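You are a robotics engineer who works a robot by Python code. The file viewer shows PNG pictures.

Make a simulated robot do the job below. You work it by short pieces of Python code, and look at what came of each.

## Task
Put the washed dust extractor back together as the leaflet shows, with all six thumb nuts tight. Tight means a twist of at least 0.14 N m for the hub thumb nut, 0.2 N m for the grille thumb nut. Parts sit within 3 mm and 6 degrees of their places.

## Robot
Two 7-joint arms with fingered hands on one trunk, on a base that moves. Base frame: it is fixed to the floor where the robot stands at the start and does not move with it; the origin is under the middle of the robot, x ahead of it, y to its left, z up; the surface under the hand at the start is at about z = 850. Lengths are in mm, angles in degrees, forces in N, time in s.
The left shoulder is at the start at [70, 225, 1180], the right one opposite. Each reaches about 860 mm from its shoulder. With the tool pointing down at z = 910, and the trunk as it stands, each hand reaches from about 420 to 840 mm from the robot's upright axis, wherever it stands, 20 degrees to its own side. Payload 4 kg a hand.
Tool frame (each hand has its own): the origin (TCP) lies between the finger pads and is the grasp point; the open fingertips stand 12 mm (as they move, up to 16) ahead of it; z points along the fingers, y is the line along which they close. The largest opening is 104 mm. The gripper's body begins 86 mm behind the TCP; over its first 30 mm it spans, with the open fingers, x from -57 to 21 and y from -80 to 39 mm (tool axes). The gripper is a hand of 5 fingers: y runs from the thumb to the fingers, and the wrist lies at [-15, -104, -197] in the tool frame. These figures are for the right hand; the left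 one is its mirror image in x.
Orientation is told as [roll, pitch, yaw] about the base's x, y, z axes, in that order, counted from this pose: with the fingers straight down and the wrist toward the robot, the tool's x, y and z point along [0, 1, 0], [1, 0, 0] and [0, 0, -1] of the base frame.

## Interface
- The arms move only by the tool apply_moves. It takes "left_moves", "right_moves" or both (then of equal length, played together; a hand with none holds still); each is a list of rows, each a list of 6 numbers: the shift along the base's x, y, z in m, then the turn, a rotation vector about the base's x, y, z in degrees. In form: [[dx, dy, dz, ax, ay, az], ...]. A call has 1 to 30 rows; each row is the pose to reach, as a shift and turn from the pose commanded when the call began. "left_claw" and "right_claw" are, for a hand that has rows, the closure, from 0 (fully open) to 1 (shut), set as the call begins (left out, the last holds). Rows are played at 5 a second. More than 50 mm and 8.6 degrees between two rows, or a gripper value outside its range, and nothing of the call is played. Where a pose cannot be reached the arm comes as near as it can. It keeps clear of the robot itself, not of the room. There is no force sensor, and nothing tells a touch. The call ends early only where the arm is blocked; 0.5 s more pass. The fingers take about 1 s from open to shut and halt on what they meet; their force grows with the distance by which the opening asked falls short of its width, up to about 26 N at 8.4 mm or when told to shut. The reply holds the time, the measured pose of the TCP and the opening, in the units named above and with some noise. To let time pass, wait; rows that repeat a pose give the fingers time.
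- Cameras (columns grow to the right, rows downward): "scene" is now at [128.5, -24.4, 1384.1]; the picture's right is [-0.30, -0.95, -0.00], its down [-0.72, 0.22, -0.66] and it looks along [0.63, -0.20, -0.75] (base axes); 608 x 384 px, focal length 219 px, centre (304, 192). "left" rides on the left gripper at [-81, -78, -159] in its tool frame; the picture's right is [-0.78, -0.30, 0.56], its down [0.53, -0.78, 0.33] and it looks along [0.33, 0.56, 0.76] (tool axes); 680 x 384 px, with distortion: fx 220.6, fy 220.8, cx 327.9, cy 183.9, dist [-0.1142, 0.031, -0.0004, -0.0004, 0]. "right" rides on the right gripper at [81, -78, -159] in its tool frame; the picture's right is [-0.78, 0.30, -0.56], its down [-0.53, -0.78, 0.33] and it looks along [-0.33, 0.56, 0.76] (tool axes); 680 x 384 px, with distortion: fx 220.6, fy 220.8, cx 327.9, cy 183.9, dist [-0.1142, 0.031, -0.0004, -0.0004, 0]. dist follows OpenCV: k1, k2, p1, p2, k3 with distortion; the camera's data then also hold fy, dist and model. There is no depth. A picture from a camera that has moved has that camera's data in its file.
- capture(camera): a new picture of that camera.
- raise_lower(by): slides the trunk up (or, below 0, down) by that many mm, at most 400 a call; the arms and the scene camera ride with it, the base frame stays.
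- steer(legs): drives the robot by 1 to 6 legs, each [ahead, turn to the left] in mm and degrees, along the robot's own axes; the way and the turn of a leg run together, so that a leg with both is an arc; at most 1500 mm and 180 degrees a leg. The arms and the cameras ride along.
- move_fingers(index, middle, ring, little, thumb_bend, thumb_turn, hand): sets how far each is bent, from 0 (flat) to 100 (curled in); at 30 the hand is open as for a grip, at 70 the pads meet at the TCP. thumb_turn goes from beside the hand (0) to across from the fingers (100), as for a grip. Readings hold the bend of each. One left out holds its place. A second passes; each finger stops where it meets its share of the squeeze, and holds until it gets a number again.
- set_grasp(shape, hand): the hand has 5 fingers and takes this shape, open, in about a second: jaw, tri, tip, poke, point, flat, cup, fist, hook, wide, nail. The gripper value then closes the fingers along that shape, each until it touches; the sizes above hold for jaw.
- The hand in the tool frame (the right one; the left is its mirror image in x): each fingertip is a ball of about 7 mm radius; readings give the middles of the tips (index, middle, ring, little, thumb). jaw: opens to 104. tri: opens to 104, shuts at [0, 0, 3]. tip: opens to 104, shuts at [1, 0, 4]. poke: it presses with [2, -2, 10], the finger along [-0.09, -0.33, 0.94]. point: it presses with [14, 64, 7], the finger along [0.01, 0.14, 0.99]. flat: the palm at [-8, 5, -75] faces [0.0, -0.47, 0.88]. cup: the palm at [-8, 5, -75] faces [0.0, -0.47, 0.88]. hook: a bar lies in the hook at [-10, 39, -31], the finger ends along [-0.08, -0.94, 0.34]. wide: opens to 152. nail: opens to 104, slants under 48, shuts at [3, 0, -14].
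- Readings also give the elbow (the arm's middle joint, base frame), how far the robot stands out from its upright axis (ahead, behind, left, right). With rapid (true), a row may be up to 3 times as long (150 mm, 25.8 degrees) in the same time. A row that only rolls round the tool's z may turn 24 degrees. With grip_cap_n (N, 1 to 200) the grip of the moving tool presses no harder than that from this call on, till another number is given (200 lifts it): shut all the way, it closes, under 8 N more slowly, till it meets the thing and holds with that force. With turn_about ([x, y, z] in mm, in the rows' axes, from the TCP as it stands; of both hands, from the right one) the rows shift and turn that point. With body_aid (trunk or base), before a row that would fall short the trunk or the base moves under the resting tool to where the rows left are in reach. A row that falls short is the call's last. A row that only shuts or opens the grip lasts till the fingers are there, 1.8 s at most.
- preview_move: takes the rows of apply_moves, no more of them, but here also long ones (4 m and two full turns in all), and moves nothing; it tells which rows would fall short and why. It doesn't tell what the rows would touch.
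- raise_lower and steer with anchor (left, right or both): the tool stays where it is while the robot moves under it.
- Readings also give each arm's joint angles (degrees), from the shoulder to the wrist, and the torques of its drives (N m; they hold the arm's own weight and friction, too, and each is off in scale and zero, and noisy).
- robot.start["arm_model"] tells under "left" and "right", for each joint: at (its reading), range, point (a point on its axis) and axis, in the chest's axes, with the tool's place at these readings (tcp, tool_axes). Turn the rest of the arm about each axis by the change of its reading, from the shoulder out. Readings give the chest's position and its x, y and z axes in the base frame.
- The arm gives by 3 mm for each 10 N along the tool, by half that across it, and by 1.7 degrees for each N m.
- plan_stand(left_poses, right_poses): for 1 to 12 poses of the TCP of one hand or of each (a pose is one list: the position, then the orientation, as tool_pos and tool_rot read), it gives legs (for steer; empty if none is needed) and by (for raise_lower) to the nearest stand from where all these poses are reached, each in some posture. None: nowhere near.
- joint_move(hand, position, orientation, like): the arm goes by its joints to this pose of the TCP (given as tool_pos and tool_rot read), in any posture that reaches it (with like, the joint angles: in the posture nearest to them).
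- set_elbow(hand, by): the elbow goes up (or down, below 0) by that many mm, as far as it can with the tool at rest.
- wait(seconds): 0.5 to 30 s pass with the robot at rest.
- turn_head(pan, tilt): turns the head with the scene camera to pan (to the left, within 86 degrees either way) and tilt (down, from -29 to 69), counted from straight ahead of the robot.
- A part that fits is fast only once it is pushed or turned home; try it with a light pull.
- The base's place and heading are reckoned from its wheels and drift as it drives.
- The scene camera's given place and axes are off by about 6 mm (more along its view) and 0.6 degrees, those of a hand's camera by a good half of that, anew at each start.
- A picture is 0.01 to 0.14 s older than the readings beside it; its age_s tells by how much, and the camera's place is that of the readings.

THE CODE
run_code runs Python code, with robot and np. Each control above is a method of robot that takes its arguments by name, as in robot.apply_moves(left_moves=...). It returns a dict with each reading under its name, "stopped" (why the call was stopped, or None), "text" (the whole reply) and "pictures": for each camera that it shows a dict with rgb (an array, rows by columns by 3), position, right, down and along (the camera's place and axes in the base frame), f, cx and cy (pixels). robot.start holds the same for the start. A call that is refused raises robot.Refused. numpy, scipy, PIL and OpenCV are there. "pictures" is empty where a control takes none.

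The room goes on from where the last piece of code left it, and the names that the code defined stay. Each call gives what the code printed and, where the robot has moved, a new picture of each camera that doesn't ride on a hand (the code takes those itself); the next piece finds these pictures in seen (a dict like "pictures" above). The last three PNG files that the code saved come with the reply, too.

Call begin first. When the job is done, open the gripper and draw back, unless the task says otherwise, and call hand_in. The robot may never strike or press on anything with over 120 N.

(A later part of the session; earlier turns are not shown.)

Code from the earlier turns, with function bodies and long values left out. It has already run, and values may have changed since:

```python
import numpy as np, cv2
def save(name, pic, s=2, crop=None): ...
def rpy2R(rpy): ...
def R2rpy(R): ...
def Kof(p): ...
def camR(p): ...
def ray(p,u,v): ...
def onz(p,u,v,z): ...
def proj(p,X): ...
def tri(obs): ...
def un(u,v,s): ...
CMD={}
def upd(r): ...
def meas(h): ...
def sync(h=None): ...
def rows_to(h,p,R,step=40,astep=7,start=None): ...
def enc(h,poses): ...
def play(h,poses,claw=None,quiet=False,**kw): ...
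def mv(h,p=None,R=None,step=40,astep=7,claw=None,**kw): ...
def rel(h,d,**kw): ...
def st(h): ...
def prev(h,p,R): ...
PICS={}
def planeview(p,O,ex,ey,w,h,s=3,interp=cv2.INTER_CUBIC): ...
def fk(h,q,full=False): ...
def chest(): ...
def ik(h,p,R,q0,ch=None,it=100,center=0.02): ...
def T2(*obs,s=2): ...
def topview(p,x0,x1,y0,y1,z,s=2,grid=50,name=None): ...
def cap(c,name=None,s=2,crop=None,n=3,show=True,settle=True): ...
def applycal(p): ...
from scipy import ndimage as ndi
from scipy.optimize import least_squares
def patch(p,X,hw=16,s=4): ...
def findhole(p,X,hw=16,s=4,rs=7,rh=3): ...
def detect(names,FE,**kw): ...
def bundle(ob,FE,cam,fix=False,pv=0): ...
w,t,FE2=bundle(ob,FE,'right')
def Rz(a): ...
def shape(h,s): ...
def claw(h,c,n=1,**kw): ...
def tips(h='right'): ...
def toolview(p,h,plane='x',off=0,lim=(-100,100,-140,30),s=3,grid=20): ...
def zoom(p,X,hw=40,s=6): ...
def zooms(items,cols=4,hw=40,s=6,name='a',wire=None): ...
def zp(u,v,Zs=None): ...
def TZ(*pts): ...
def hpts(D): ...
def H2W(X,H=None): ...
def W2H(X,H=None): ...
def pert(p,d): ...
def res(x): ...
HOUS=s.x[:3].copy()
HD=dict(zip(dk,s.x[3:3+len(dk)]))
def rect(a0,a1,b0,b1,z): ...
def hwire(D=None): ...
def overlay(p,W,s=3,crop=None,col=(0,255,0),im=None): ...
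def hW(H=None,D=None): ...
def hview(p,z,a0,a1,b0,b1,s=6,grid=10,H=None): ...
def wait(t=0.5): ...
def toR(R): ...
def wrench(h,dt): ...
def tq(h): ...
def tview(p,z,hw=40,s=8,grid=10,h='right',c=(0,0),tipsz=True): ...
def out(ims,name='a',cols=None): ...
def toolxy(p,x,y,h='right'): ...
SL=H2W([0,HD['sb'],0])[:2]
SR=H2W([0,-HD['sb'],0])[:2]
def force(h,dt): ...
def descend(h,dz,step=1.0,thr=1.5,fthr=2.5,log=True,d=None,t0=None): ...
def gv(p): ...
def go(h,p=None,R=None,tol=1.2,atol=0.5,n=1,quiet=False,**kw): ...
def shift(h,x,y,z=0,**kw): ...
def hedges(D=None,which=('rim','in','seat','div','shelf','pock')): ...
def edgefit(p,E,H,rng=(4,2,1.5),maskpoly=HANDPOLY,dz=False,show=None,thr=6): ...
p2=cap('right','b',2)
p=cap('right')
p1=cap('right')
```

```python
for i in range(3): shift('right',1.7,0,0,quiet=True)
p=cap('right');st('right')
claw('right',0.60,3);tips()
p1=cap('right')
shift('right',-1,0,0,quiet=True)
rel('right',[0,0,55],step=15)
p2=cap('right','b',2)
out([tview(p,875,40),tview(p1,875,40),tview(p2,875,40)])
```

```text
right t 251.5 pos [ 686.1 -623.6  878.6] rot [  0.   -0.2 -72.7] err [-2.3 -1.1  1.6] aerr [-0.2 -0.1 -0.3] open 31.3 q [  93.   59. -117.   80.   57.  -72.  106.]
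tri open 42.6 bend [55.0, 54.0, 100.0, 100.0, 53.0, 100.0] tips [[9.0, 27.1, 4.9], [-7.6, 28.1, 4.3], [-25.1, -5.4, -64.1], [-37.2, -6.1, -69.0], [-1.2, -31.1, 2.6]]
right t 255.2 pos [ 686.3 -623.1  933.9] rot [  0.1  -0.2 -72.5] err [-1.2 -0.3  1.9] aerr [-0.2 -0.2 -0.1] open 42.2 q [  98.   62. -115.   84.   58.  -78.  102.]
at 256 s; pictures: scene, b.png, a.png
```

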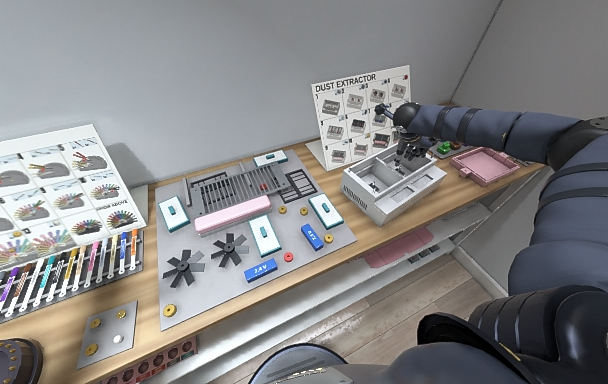

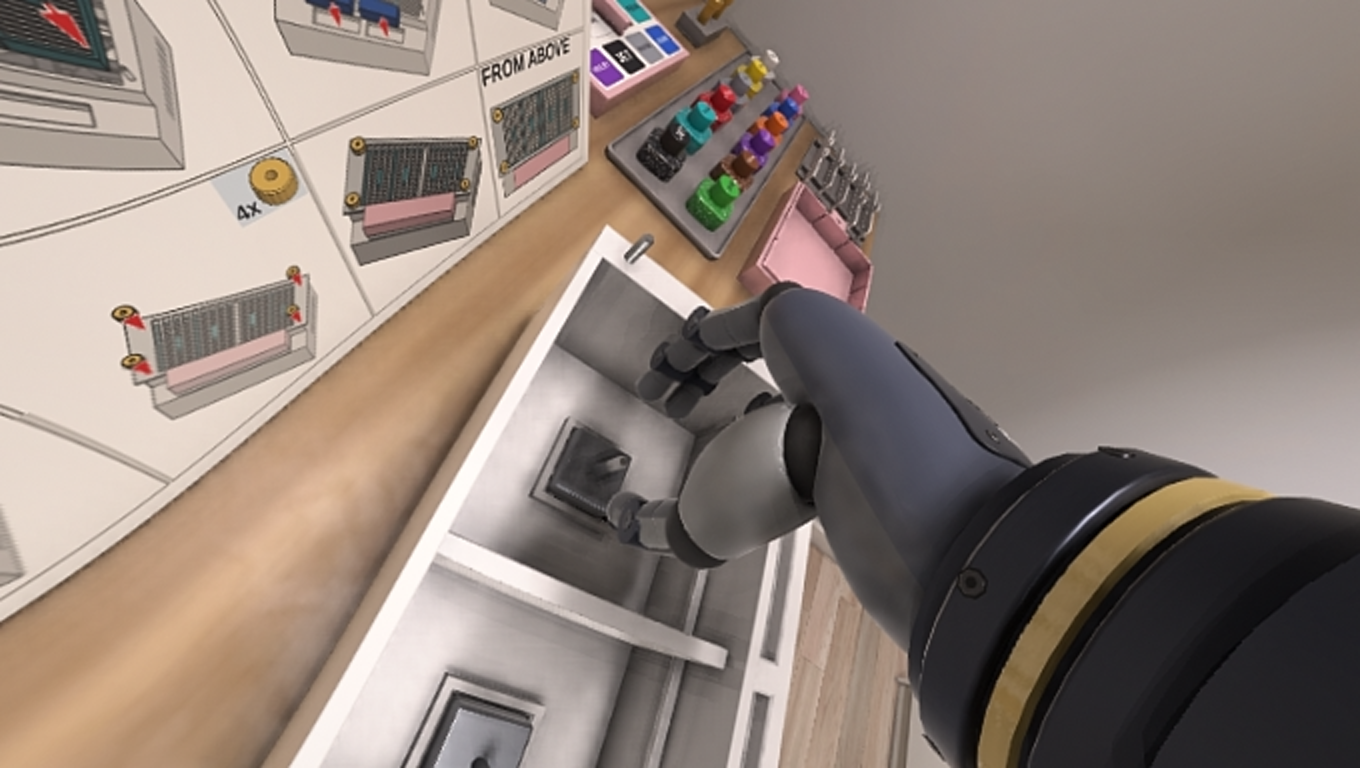

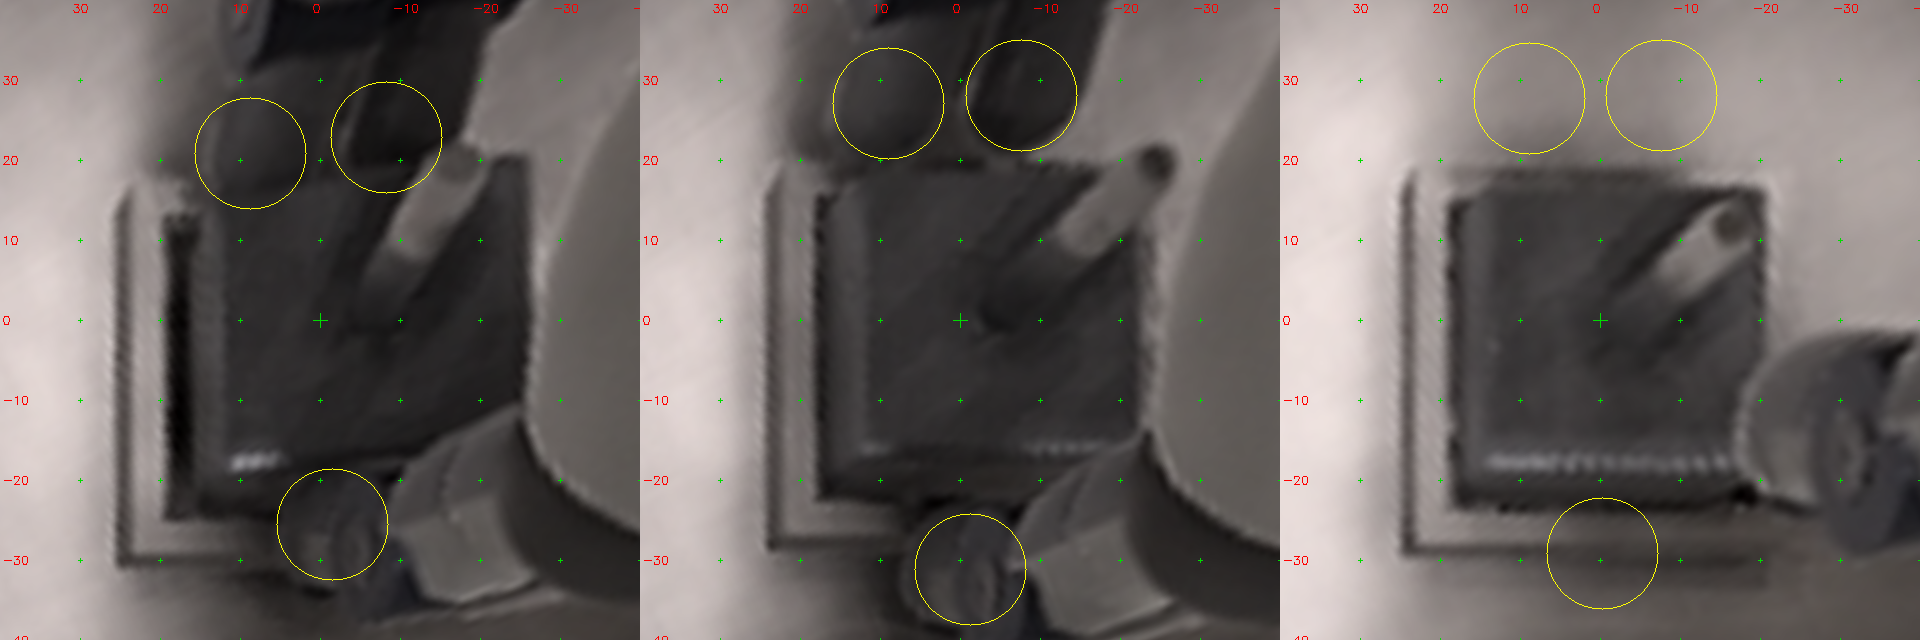

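```python
rel('right',[0,0,70],quiet=True)
for i,(P,a) in enumerate([([640,-640,1000],[0,0,-25]),([715,-620,1000],[0,0,10]),([650,-540,1000],[0,0,-50])]):
    mv('right',P,a);cap('right','k%d'%i,show=False);edgefit(PICS['k%d'%i],hedges(),HOUS,dz=True)
zooms([('k%d'%i,[*S,885]) for S in(SL,SR) for i in range(3)],cols=3,hw=35,s=8)
```

```text
right t 258.8 pos [ 638.6 -639.7 1000.2] rot [  0.2  -0.2 -24.9] err [-1.4  0.3  0.2] aerr [ 0.1 -0.3  0.1] open 41.6 q [ 109.   85. -112.   97.   66.  -58.   44.]
fit [665.79, -559.87, 17.55, 0.02] n 556 inl 425 med 0.27
right t 260.9 pos [ 713.7 -619.5  998.7] rot [0.3 0.3 9.9] err [-1.3  0.5 -1.3] aerr [ 0.2  0.3 -0.1] open 41.6 q [ 101.   71. -106.   72.  103.  -49.  -13.]
fit [664.18, -559.25, 17.58, 1.07] n 560 inl 404 med 0.25
right t 263.6 pos [ 649.4 -538.2 1000.9] rot [  0.3  -0.2 -49.9] err [-0.6  1.8  0.9] aerr [ 0.  -0.4  0.1] open 41.6 q [ 112.   70. -118.  107.   58.  -80.   92.]
fit [665.0, -559.17, 17.61, 1.04] n 430 inl 368 med 0.24
at 264 s; pictures: scene, a.png
```

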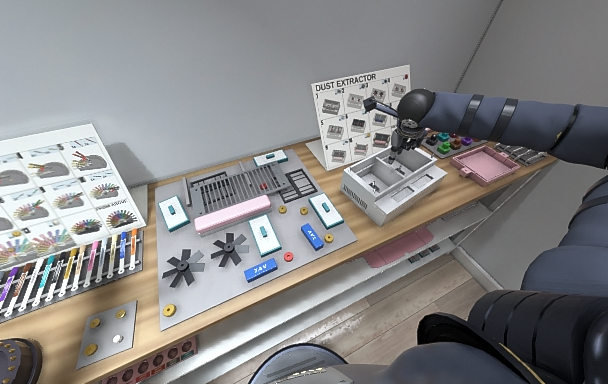

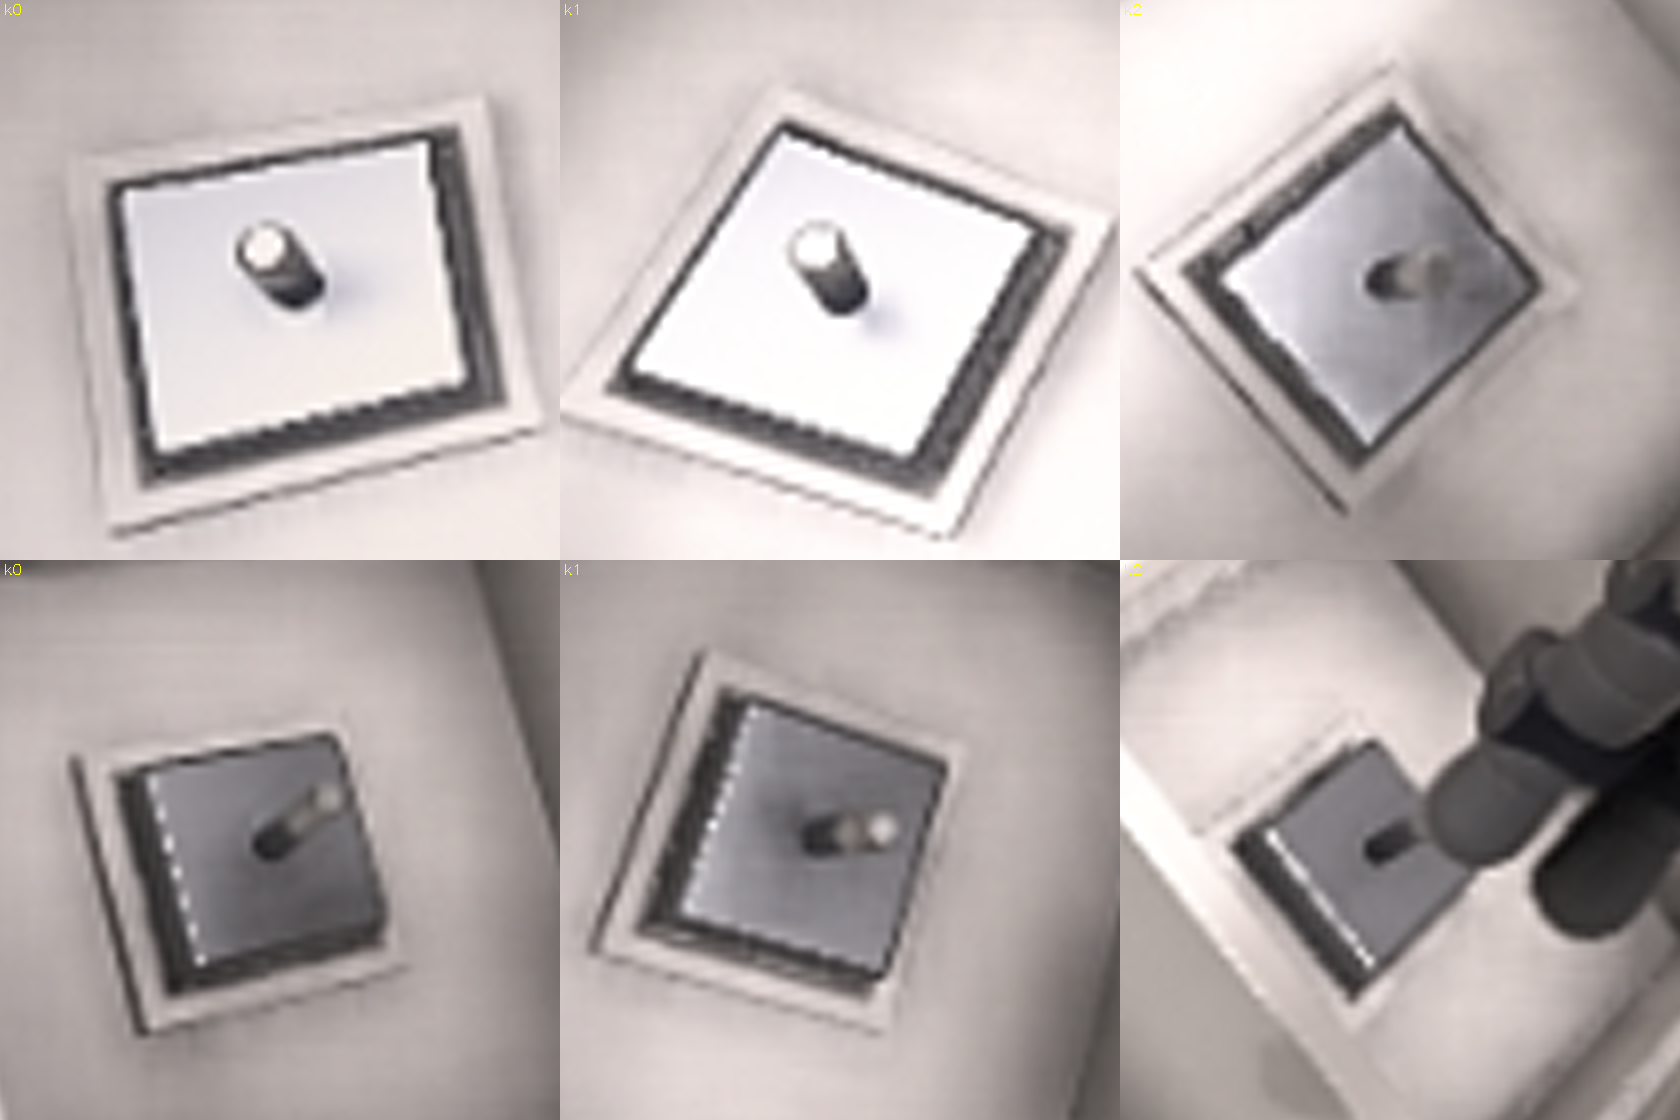

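```python
def inH(p,Hf):
    # camera pose expressed in the housing frame, from a fitted housing pose
    q=dict(p);R=Rz(-Hf[2]);q['position']=R@(p['position']-[Hf[0],Hf[1],Hf[3] if len(Hf)>3 else 0])
    q['right'],q['down'],q['along']=(R@camR(p)).T;return q
HF={n:edgefit(PICS[n],hedges(),HOUS,dz=True) for n in['k0','k1','k2']}
def TH(*pts):
    o=[]
    for u,v in pts:
        p,a,b=zp(u,v);n=[k for k in HF if PICS[k] is p][0];o.append((inH(p,HF[n]),a,b))
    return tri(o),[onz(*x,904) for x in o]
print('L top',TH((264,248),(815,247),(1440,270)));print('L base',TH((297,285),(843,293),(1388,280))[0])
print('R top',TH((329,801),(882,831)));print('R base',TH((270,844),(822,838),(1382,853))[0])
rel('right',[0,0,30],quiet=True)
mv('right',[620,-250,1020],[0,0,0],quiet=True)
for i,(P,a) in enumerate([([600,-110,935],[0,0,10]),([600,-20,935],[0,0,60]),([530,-30,935],[0,0,10])]):
    mv('right',P,a);cap('right','f%d'%i,show=False)
zooms([('f%d'%i,S) for S in(FE2['fB'],FE2['fA']) for i in range(3)],cols=3,hw=75,s=4)
```

```text
fit [665.79, -559.87, 17.55, 0.02] n 556 inl 425 med 0.27
fit [664.18, -559.25, 17.58, 1.07] n 560 inl 404 med 0.25
fit [665.0, -559.17, 17.61, 1.04] n 430 inl 368 med 0.24
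L top ((array([ -0.6,  66.8, 905. ]), [0.1, 0.1, 0.0]), [array([ -0.4,  66.8, 904. ]), array([ -0.4,  67. , 904. ]), array([ -0.7,  66.6, 904. ])])
L base (array([ -0.3,  66.7, 876.3]), [0.2, 0.2, 0.0])
R top ((array([  0.1, -67.3, 903.5]), [0.1, 0.1]), [array([ -0.2, -67.2, 904. ]), array([  0.1, -67.1, 904. ])])
R base (array([ -0. , -66.6, 877.4]), [0.1, 0.4, 0.5])
right t 268.4 pos [ 598.3 -107.5  936.1] rot [0.  0.1 9.6] err [-1.7  2.5  1.1] aerr [-0.   0.1 -0.4] open 41.6 q [  98.   22. -112.  116.   49.  -70.   97.]
right t 271.0 pos [600.7 -19.2 935.1] rot [ 0.1  0.1 60.2] err [0.7 0.8 0.1] aerr [-0.   0.1  0.2] open 41.6 q [ 100.   15. -116.  101.   72.  -33.   38.]
right t 273.5 pos [529.7 -28.5 933.9] rot [ 0.1  0.1 10.1] err [-0.3  1.5 -1.1] aerr [0.1 0.1 0.1] open 41.6 q [  96.    6. -108.  118.   50.  -81.  109.]
at 274 s; pictures: scene, a.png
```

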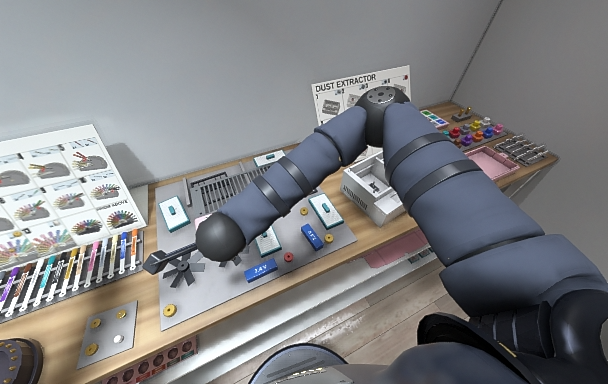

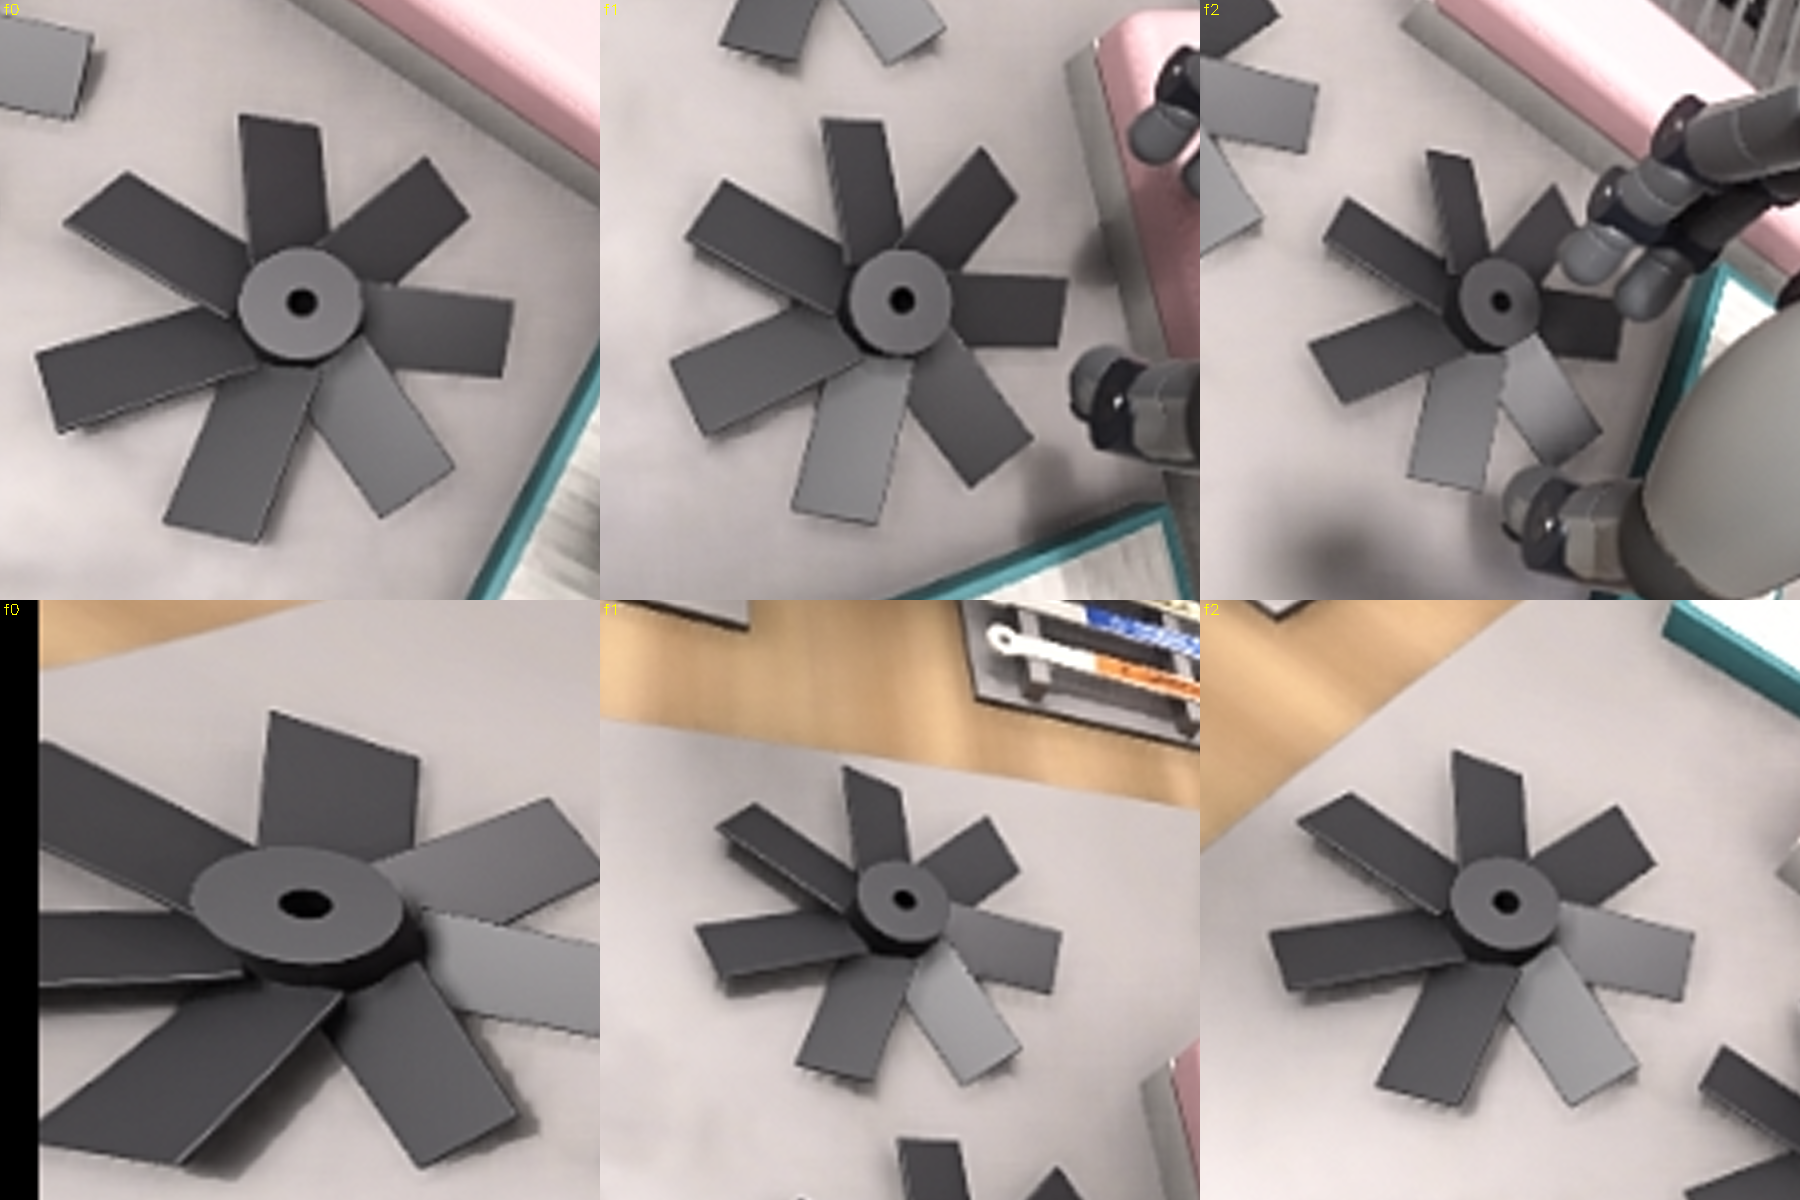

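```python
C0=[(240,114),(320,127),(427,157),(470,215),(514,300),(502,377),(454,467),(382,518),(258,543),(164,521),(60,432),(36,355),(64,222),(127,172)]
C1=[(822,119),(883,121),(982,147),(1018,197),(1067,279),(1059,346),(1033,438),(972,488),(877,525),(793,511),(708,436),(671,360),(685,238),(723,180)]
C2=[(1426,151),(1470,158),(1556,184),None,None,None,(1600,432),None,(1480,491),(1409,476),(1341,404),(1309,347),(1323,240),(1346,199)]
for i in range(14):
    o=[C0[i],C1[(i+2)%14]]+([C2[i]] if C2[i] else [])
    X,e=TZ(*o);print(i,X,e,np.hypot(*(X-FE2['fB'])[:2]).round(1),np.degrees(np.arctan2(*(X-FE2['fB'])[[1,0]])).round(0))
print(TZ((302,302),(902,300),(1501,301)),TZ((305,904),(904,899),(1506,902)))
out([topview(PICS['f0'],503,623,-77,43,877.5,6,10),topview(PICS['f2'],485,605,40,160,877.5,6,10)])
```

```text
0 [590.9  25.5 869.2] [0.7, 0.9, 0.3] 51.2 58.0
1 [605.1  13.  861.5] [0.9, 0.7, 0.2] 51.7 36.0
2 [614.2 -13.  870.4] [0.6, 0.5, 0.2] 51.0 5.0
3 [601.6 -32.6 886.8] [0.0, 0.0] 41.0 -21.0
4 [592.2 -54.2 886.4] [0.1, 0.1] 46.6 -52.0
5 [575.8 -63.7 885.7] [0.1, 0.1] 47.7 -75.0
6 [557.7 -69.9 866.9] [0.8, 0.7, 0.3] 52.6 -96.0
7 [536.4 -63.1 879.5] [0.3, 0.3] 52.9 -121.0
8 [519.7 -45.9 867.7] [0.9, 0.9, 0.2] 52.0 -147.0
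9 [512.6 -28.1 862.4] [0.5, 0.6, 0.1] 51.9 -168.0
10 [514.5  -0.7 867.9] [0.8, 0.6, 0.2] 51.8 161.0
11 [523.1  14.9 863.1] [0.4, 0.8, 0.4] 51.8 141.0
12 [546.3  30.7 869.5] [0.5, 0.7, 0.2] 51.3 110.0
13 [564.7  33.6 862. ] [0.6, 1.0, 0.4] 51.2 89.0
(array([563.2, -18.1, 878.2]), [0.7, 0.5, 0.2]) (array([545. ,  97.4, 879.6]), [0.7, 0.7, 0.1])
at 274 s; pictures: a.png
```

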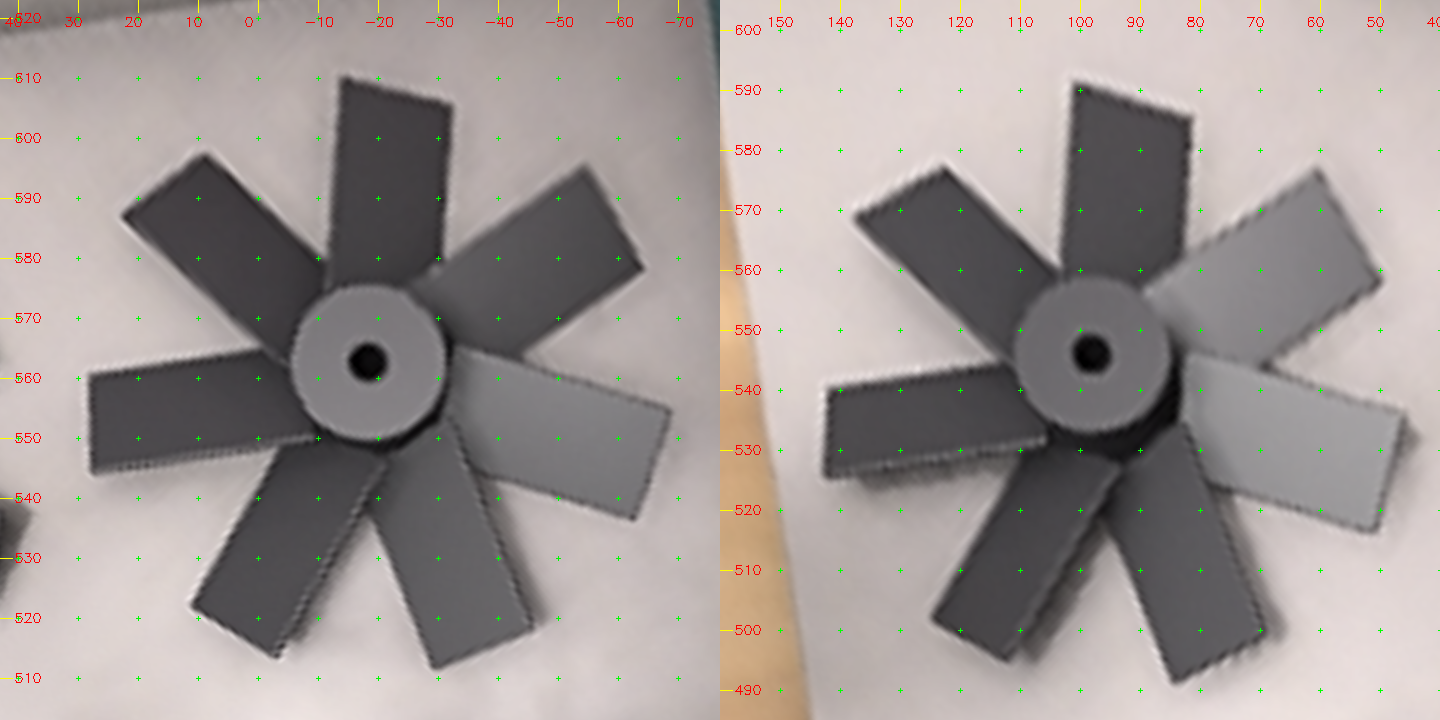

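```python
FB=np.array([563.3,-17.9]);
mv('right',[*FB,930],[0,0,21.5],claw=0.63,quiet=True)
go('right',[*FB,900],[0,0,21.5],step=15);tips()
p=cap('right');out(tview(p,878,60,7))
```

```text
right t 276.4 pos [563.  -17.7 900.3] rot [ 0.4 -0.1 21.5] err [-0.3  0.2  0.3] aerr [0.4 0.1 0. ] open 38.7 q [  92.    8. -112.  110.   44.  -68.   96.]
tri open 38.7 bend [55.0, 55.0, 95.0, 96.0, 55.0, 100.0] tips [[8.5, 26.2, 4.8], [-7.9, 26.8, 4.3], [-25.3, -7.1, -55.4], [-35.6, -8.2, -61.8], [-0.7, -26.3, 2.0]]
at 277 s; pictures: scene, a.png
```

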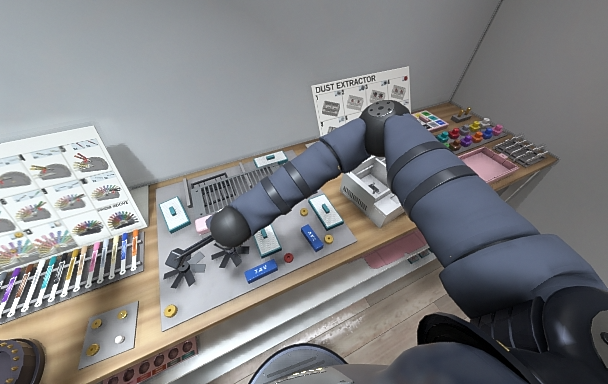

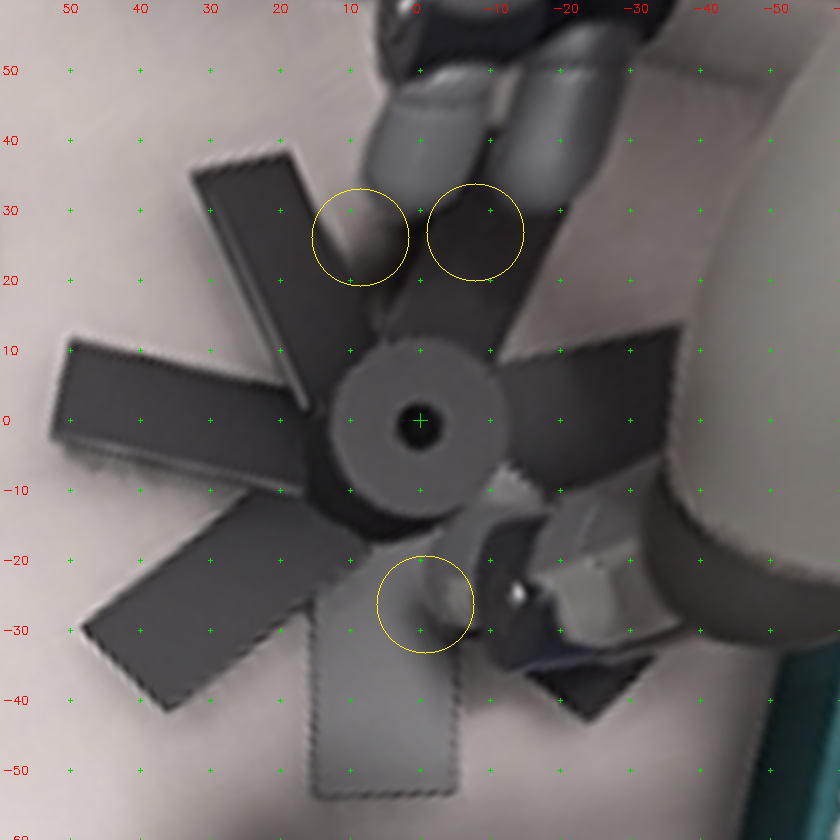

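```python
def circfit(p,X,r,nrm=(0,0,1),fixz=True,rng=(2.5,1.5,1.0),arcs=None,sign=0,thr=3,fixr=True,chan=None,verbose=True):
    g=p['rgb'].astype(float); g=g.mean(2) if chan is None else chan(g); g=ndi.gaussian_filter(g,0.4)
    th=np.radians(np.arange(0,360,5.))
    if arcs: th=np.radians(np.concatenate([np.arange(a,b,5.) for a,b in arcs]))
    U=np.c_[np.cos(th),np.sin(th),0*th];x=np.r_[X,r].astype(float);X=np.array(X,float)
    for R_ in rng:
        uv=proj(p,x[:3]+x[3]*U);t=proj(p,x[:3]+x[3]*np.c_[np.cos(th+.01),np.sin(th+.01),0*th])-uv;t/=np.linalg.norm(t,axis=1)[:,None];n=np.c_[-t[:,1],t[:,0]]
        n*=np.sign(((uv-proj(p,x[:3]))*n).sum(1))[:,None]
        ss=np.arange(-R_-.5,R_+.51,0.125);S=uv[:,None]+n[:,None]*ss[None,:,None]
        I=ndi.map_coordinates(g,[S[...,1],S[...,0]],order=3,mode='nearest');G=I[:,8:]-I[:,:-8];G=np.abs(G) if sign==0 else G*sign;sg=ss[4:-4]
        k=G.argmax(1);ok=(G.max(1)>thr)&(k>0)&(k<len(sg)-1);tg=uv+n*sg[k][:,None]
        def res(y): return np.r_[((proj(p,y[:3]+y[3]*U[ok])-tg[ok])*n[ok]).sum(1),(y[2]-X[2])*(100 if fixz else 0.05),(y[3]-r)*(100 if fixr else 0.05)]
        s=least_squares(res,x,loss='cauchy',f_scale=0.3);x=s.x
    if verbose: print('circle',np.round(x,2).tolist(),'n',ok.sum(),'med',round(np.median(np.abs(s.fun[:-2])),2))
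    return x
def intool(p,X,h='right'):
    r=p['read'];P=np.array(r[h+'_tool_pos']);R=rpy2R(r[h+'_tool_rot'])
    ey=R[:,1].copy();ey[2]=0;ey/=np.linalg.norm(ey);ex=np.array([-ey[1],ey[0],0]);d=np.array(X[:3])-P
    return np.array([d@ex,d@ey,d[2]])
x=circfit(p,[*toolxy(p,0,-1),878],13,fixr=False);x2=circfit(p,x[:3],3.2,fixr=False,sign=1);print(intool(p,x),intool(p,x2))
shift('right',0.3,-1.2,-15,step=8,quiet=True)
descend('right',8,1,thr=1.6,fthr=1.6);st('right');tips()
p=cap('right');out(tview(p,878,60,7))
```

```text
circle [562.08, -17.95, 878.0, 12.78] n 68 med 0.12
circle [562.12, -17.96, 878.0, 3.28] n 72 med 0.11
[  0.1  -1.  -22.3] [  0.1  -0.9 -22.3]
p [562.4 -19.  884.1] e [-1.   2.   0.4] F [ 0.8  1.2 -1.5] op 38.7
p [562.6 -19.  884.1] e [-0.8  2.   1.4] F [-0.3 -0.2  0.3] op 38.7
p [563.6 -18.2 881.8] e [0.2 2.8 0.1] F [-0.7 -0.8  1.4] op 38.7
p [561.5 -18.  880.8] e [-1.9  3.   0.1] F [-0.2 -0.6  1. ] op 38.7
p [561.7 -17.7 879.9] e [-1.7  3.3  0.2] F [-0.  -0.3  0.5] op 38.7
p [561.7 -17.7 879.9] e [-1.7  3.3  1.2] F [ 0.9  0.8 -1.3] op 38.7
p [562.8 -17.7 878.9] e [-0.6  3.3  1.2] F [ 1.   0.9 -0.7] op 38.7
p [562.2 -16.8 877.5] e [-1.2  4.2  0.8] F [0.4 0.2 1. ] op 38.8
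right t 281.3 pos [562.2 -16.8 877.5] rot [ 0.4 -0.1 21.5] err [0.1 1.3 0.5] aerr [0.4 0.1 0. ] open 38.8 q [  90.    8. -114.  109.   41.  -66.   98.]
tri open 38.8 bend [55.0, 55.0, 95.0, 96.0, 55.0, 100.0] tips [[8.5, 26.2, 4.8], [-8.9, 25.7, 4.3], [-25.3, -7.1, -55.4], [-35.6, -8.2, -61.8], [-0.7, -26.3, 2.0]]
at 282 s; pictures: scene, a.png
```

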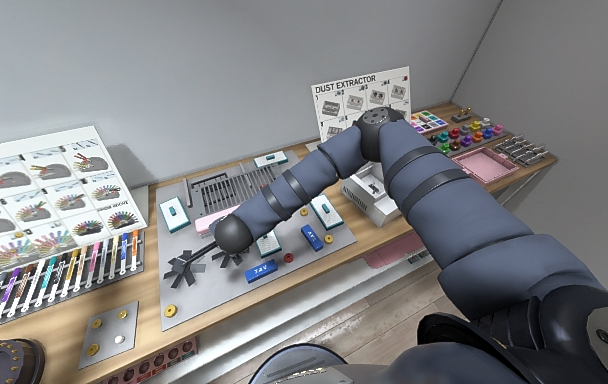

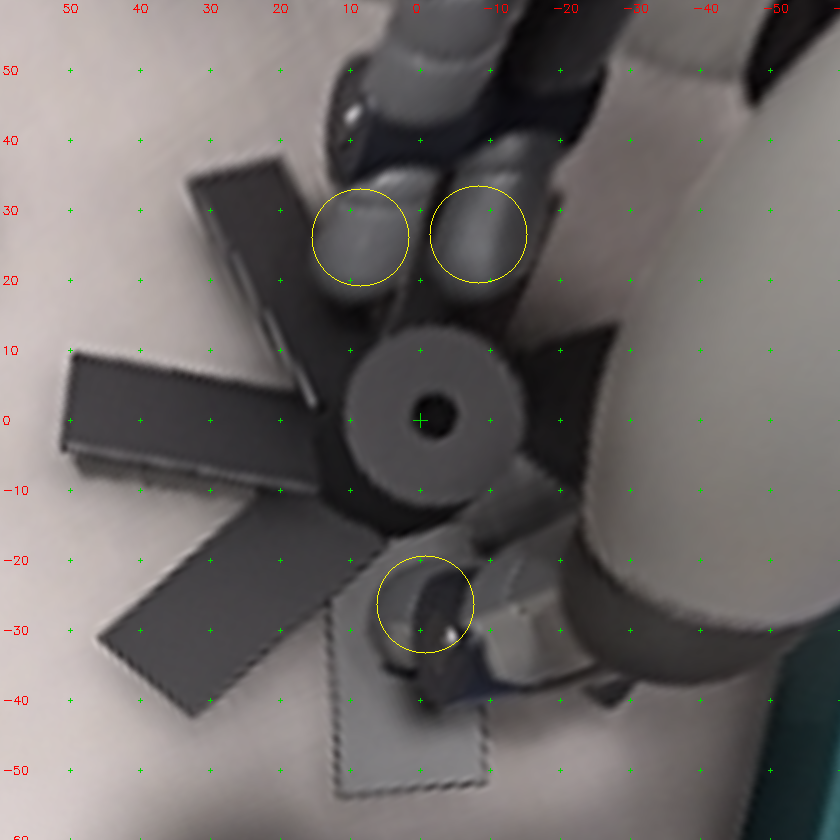

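```python
shift('right',-1.5,0,0.5,quiet=True)
claw('right',1.0,3,grip_cap_n=4);tips()
p=cap('right');zb=meas('right')[0][2]
x=circfit(p,[*toolxy(p,0,0),878],12.8,rng=(3,2,1));print(intool(p,x))
rel('right',[0,0,32],step=8);tips()
p2=cap('right');z2=878+meas('right')[0][2]-zb
x=circfit(p2,[*toolxy(p2,0,0),z2],12.8,rng=(3,2,1));print(intool(p2,x));x=circfit(p2,x[:3],12.8,fixz=False);print(intool(p2,x))
out([tview(p,878,60,7),tview(p2,z2,60,7)])
```

```text
tri open 17.3 bend [63.0, 63.0, 96.0, 97.0, 63.0, 100.0] tips [[8.8, 16.3, 3.8], [-7.6, 15.6, 4.4], [-25.2, -7.3, -55.6], [-36.5, -8.3, -63.1], [0.3, -18.8, 2.7]]
circle [563.52, -18.41, 878.0, 12.8] n 64 med 0.24
[ 0.1  0.  -0.1]
right t 285.5 pos [561.5 -19.7 909.1] rot [ 0.4 -0.1 21.5] err [-1.1 -0.2 -0.4] aerr [0.4 0.1 0. ] open 17.1 q [  93.    9. -111.  111.   45.  -68.   96.]
tri open 17.1 bend [63.0, 64.0, 99.0, 100.0, 63.0, 100.0] tips [[8.8, 16.3, 3.8], [-9.1, 15.2, 4.5], [-25.6, -5.2, -61.5], [-36.7, -6.7, -66.3], [0.3, -18.8, 2.7]]
circle [563.11, -19.64, 908.8, 12.8] n 62 med 0.13
[-0.4  1.2 -0.1]
circle [563.3, -19.69, 908.53, 12.8] n 62 med 0.13
[-0.5  1.4 -0.4]
at 286 s; pictures: scene, a.png
```

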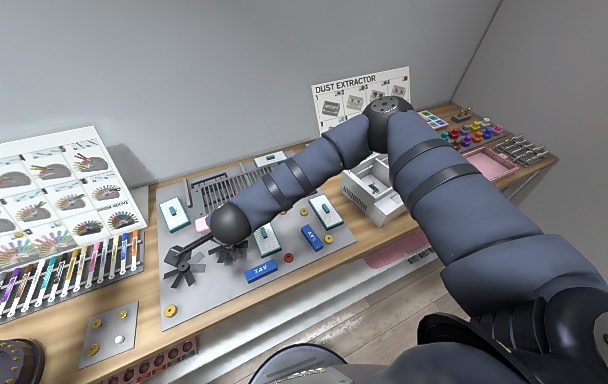

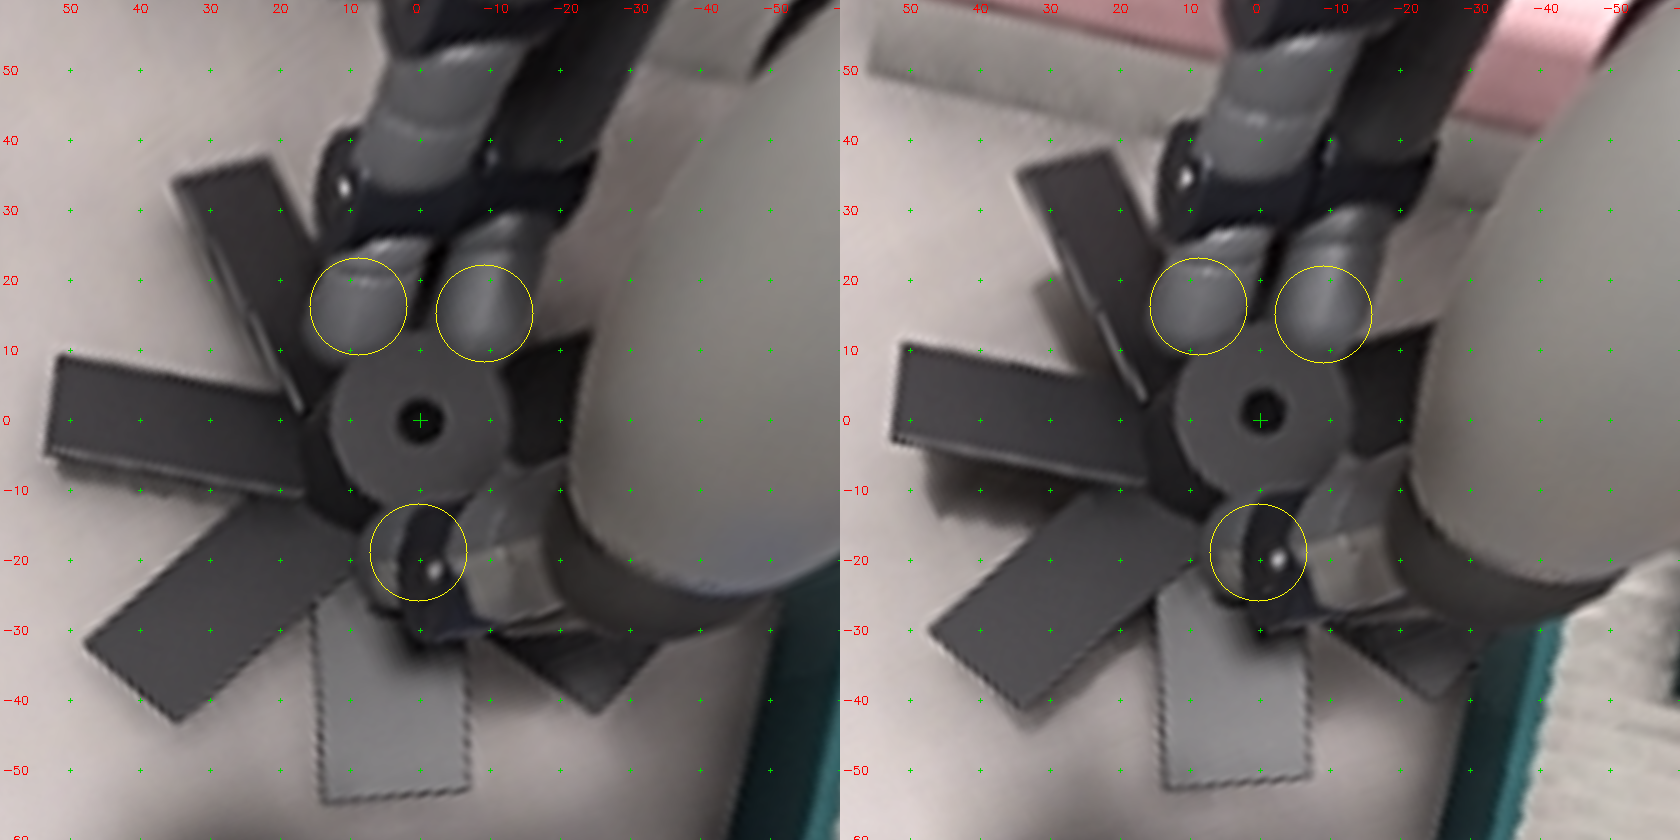

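```python
def path(h,pts,step=45,astep=8,**kw):
    poses=[];start=CMD[h]
    for P,R in pts:
        seg=rows_to(h,P,toR(R),step,astep,start=start);poses+=seg;start=seg[-1]
    return play(h,poses,**kw)
SHL=np.array([-0.5,66.8,904.7]);SHR=np.array([0,-67.1,904.7])
path('right',[([563,-18,1015],[0,0,21.5]),([*H2W(SHL)[:2],1015],[0,0,-15]),([*H2W(SHL)[:2],975],[0,0,-15])]);tips()
FANPOLY=np.array([(255,280),(245,230),(255,180),(290,160),(330,150),(385,135),(470,165),(560,215),(680,240),(680,384),(450,384),(430,320),(350,310),(290,310)])
def fanalign(SH,zt=-0.3,name='a'):
    p=cap('right');P=meas('right')[0]
    Hf=edgefit(p,hedges(),HOUS,dz=True,maskpoly=FANPOLY)
    x=circfit(p,[*toolxy(p,0,0.5),P[2]+zt],3.2,rng=(3,2,1),sign=1)
    x2=circfit(p,x[:3],12.8,fixz=False,rng=(1.5,1))
    S=H2W(SH,Hf)+[0,0,Hf[3]]
    print('hole',intool(p,x),'hub',intool(p,x2),'shaft',intool(p,S))
    im=tview(p,P[2]+zt,60,7);im2=tview(p,S[2],60,7);t=intool(p,S);cv2.circle(im2,(int((60-t[0])*7),int((60-t[1])*7)),17,(255,0,255),1)
    out([im,im2],name);return intool(p,S)-intool(p,x),p
d,p=fanalign(SHL);print(d);save('b.png',p,2)
```

```text
right t 289.5 pos [ 643.  -495.6  973.4] rot [  0.3   0.1 -14.7] err [-0.8  0.4 -1.6] aerr [0.3 0.  0.3] open 18.4 q [ 105.   77. -114.  112.   58.  -58.   61.]
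tri open 18.4 bend [63.0, 63.0, 100.0, 100.0, 62.0, 100.0] tips [[8.8, 16.3, 3.8], [-9.1, 15.2, 4.5], [-25.6, -5.2, -61.5], [-36.7, -6.7, -66.3], [0.1, -17.7, 2.7]]
fit [665.99, -559.84, 17.63, 2.24] n 249 inl 212 med 0.25
circle [643.71, -497.86, 973.1, 3.2] n 72 med 0.01
circle [643.49, -497.6, 973.68, 12.8] n 60 med 0.13
hole [-1.9  1.6 -0.3] hub [-1.7  1.4  0.3] shaft [ -0.    2.8 -66.5]
[  1.9   1.1 -66.2]
at 290 s; pictures: scene, a.png, b.png
```

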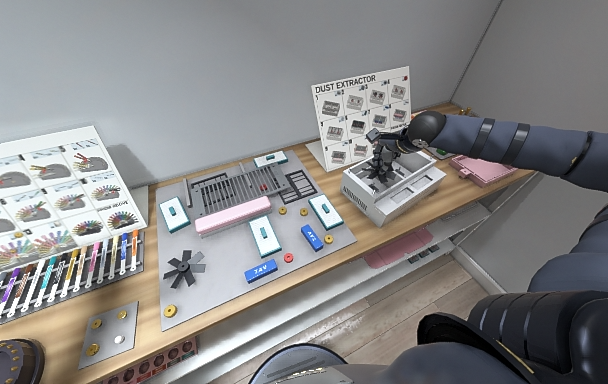

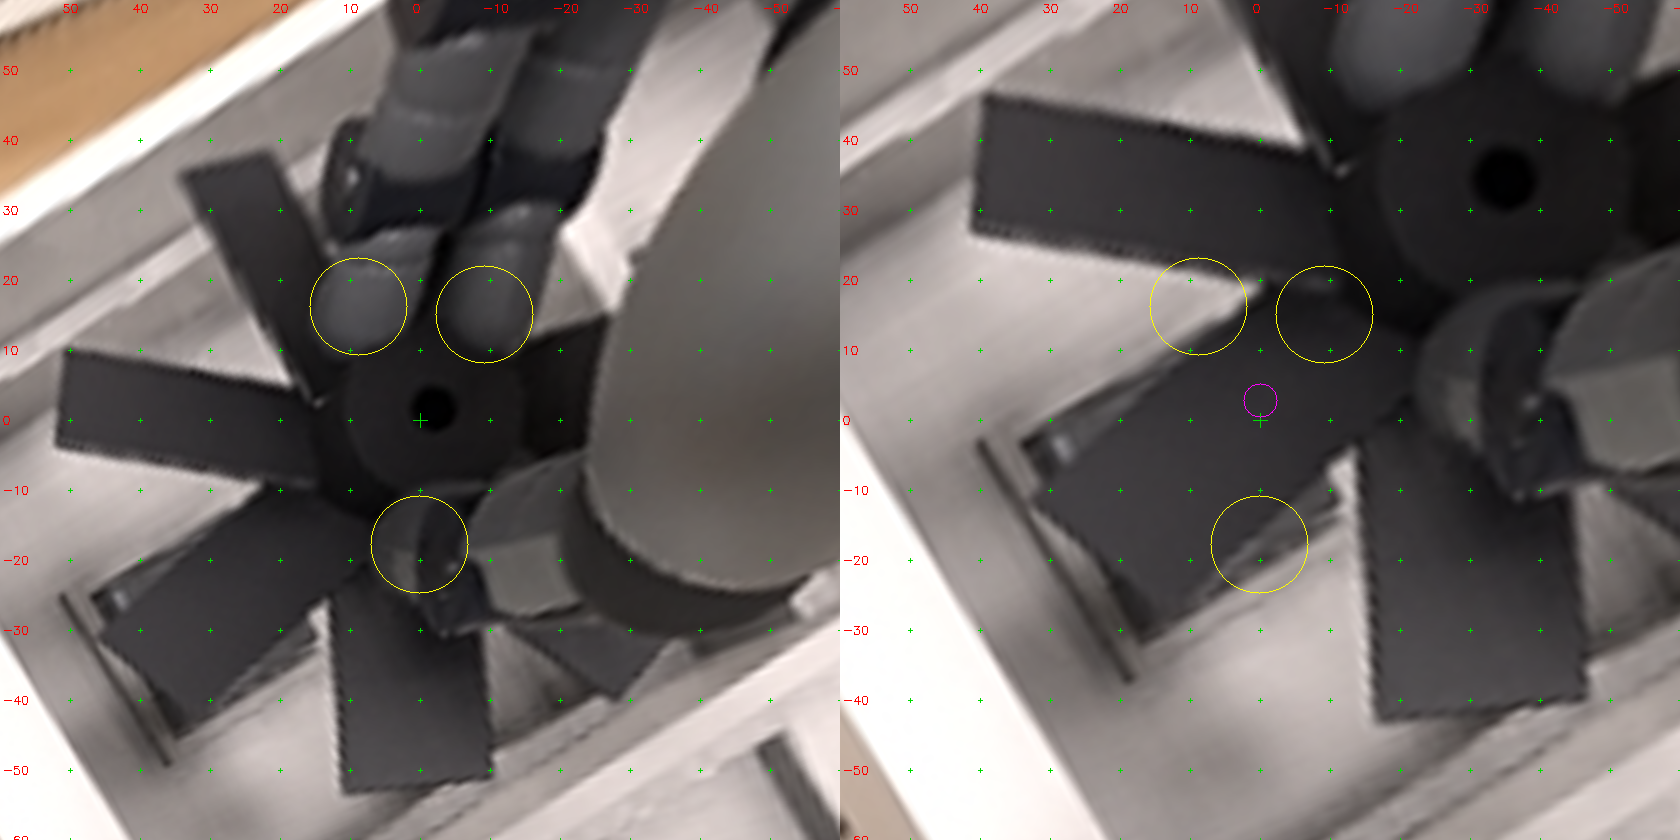

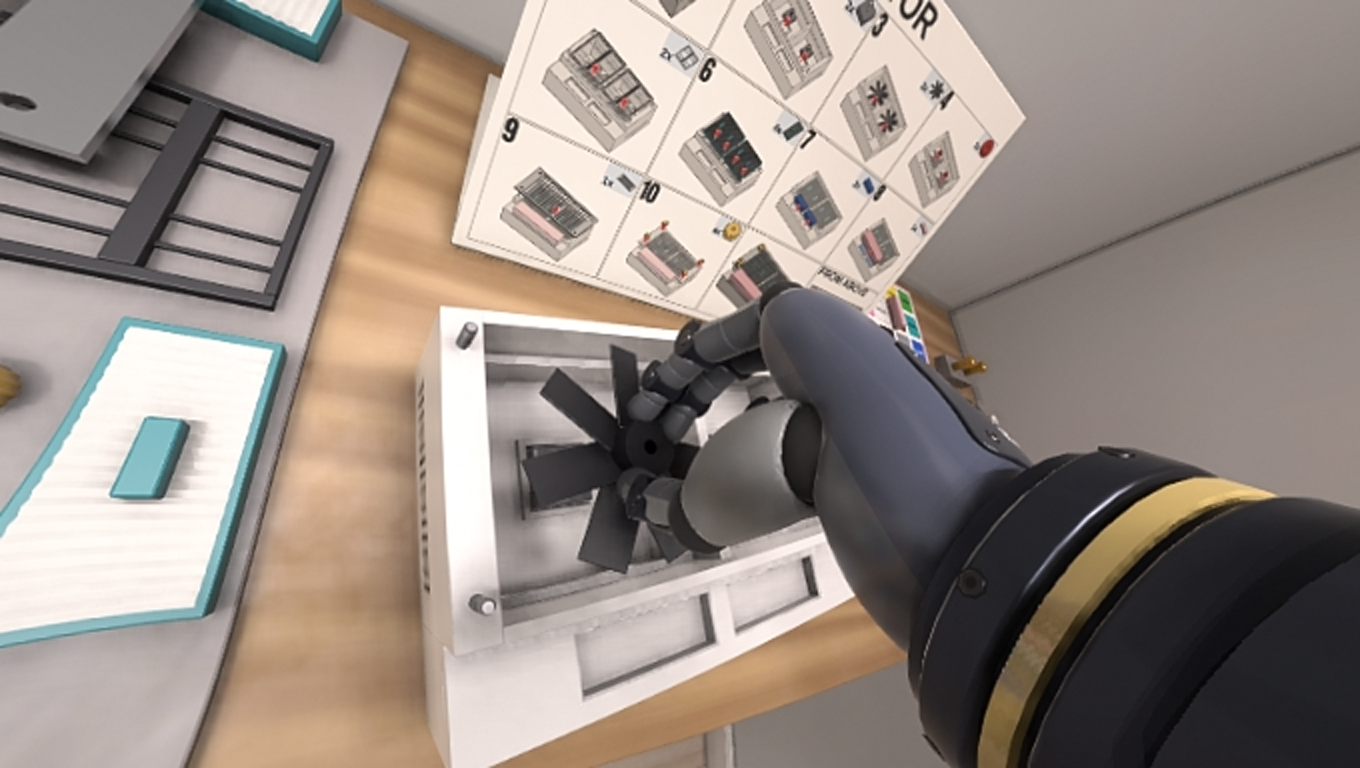

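```python
shift('right',d[0],d[1],-44,step=15)
d,p=fanalign(SHL);print(d)
```

```text
right t 291.0 pos [ 644.9 -494.7  929.9] rot [  0.3   0.1 -14.7] err [-0.4 -0.2 -1.1] aerr [0.3 0.  0.3] open 16.6 q [  99.   75. -116.  111.   52.  -53.   66.]
fit [666.8, -560.19, 17.63, 2.03] n 239 inl 182 med 0.24
circle [645.62, -495.17, 929.8, 3.2] n 72 med 0.01
circle [646.33, -496.12, 928.05, 12.8] n 53 med 0.18
hole [ 0.   1.1 -0.3] hub [-0.7  2.  -2.1] shaft [ -1.4   1.9 -23.4]
[ -1.4   0.8 -23.1]
at 292 s; pictures: scene, a.png
```

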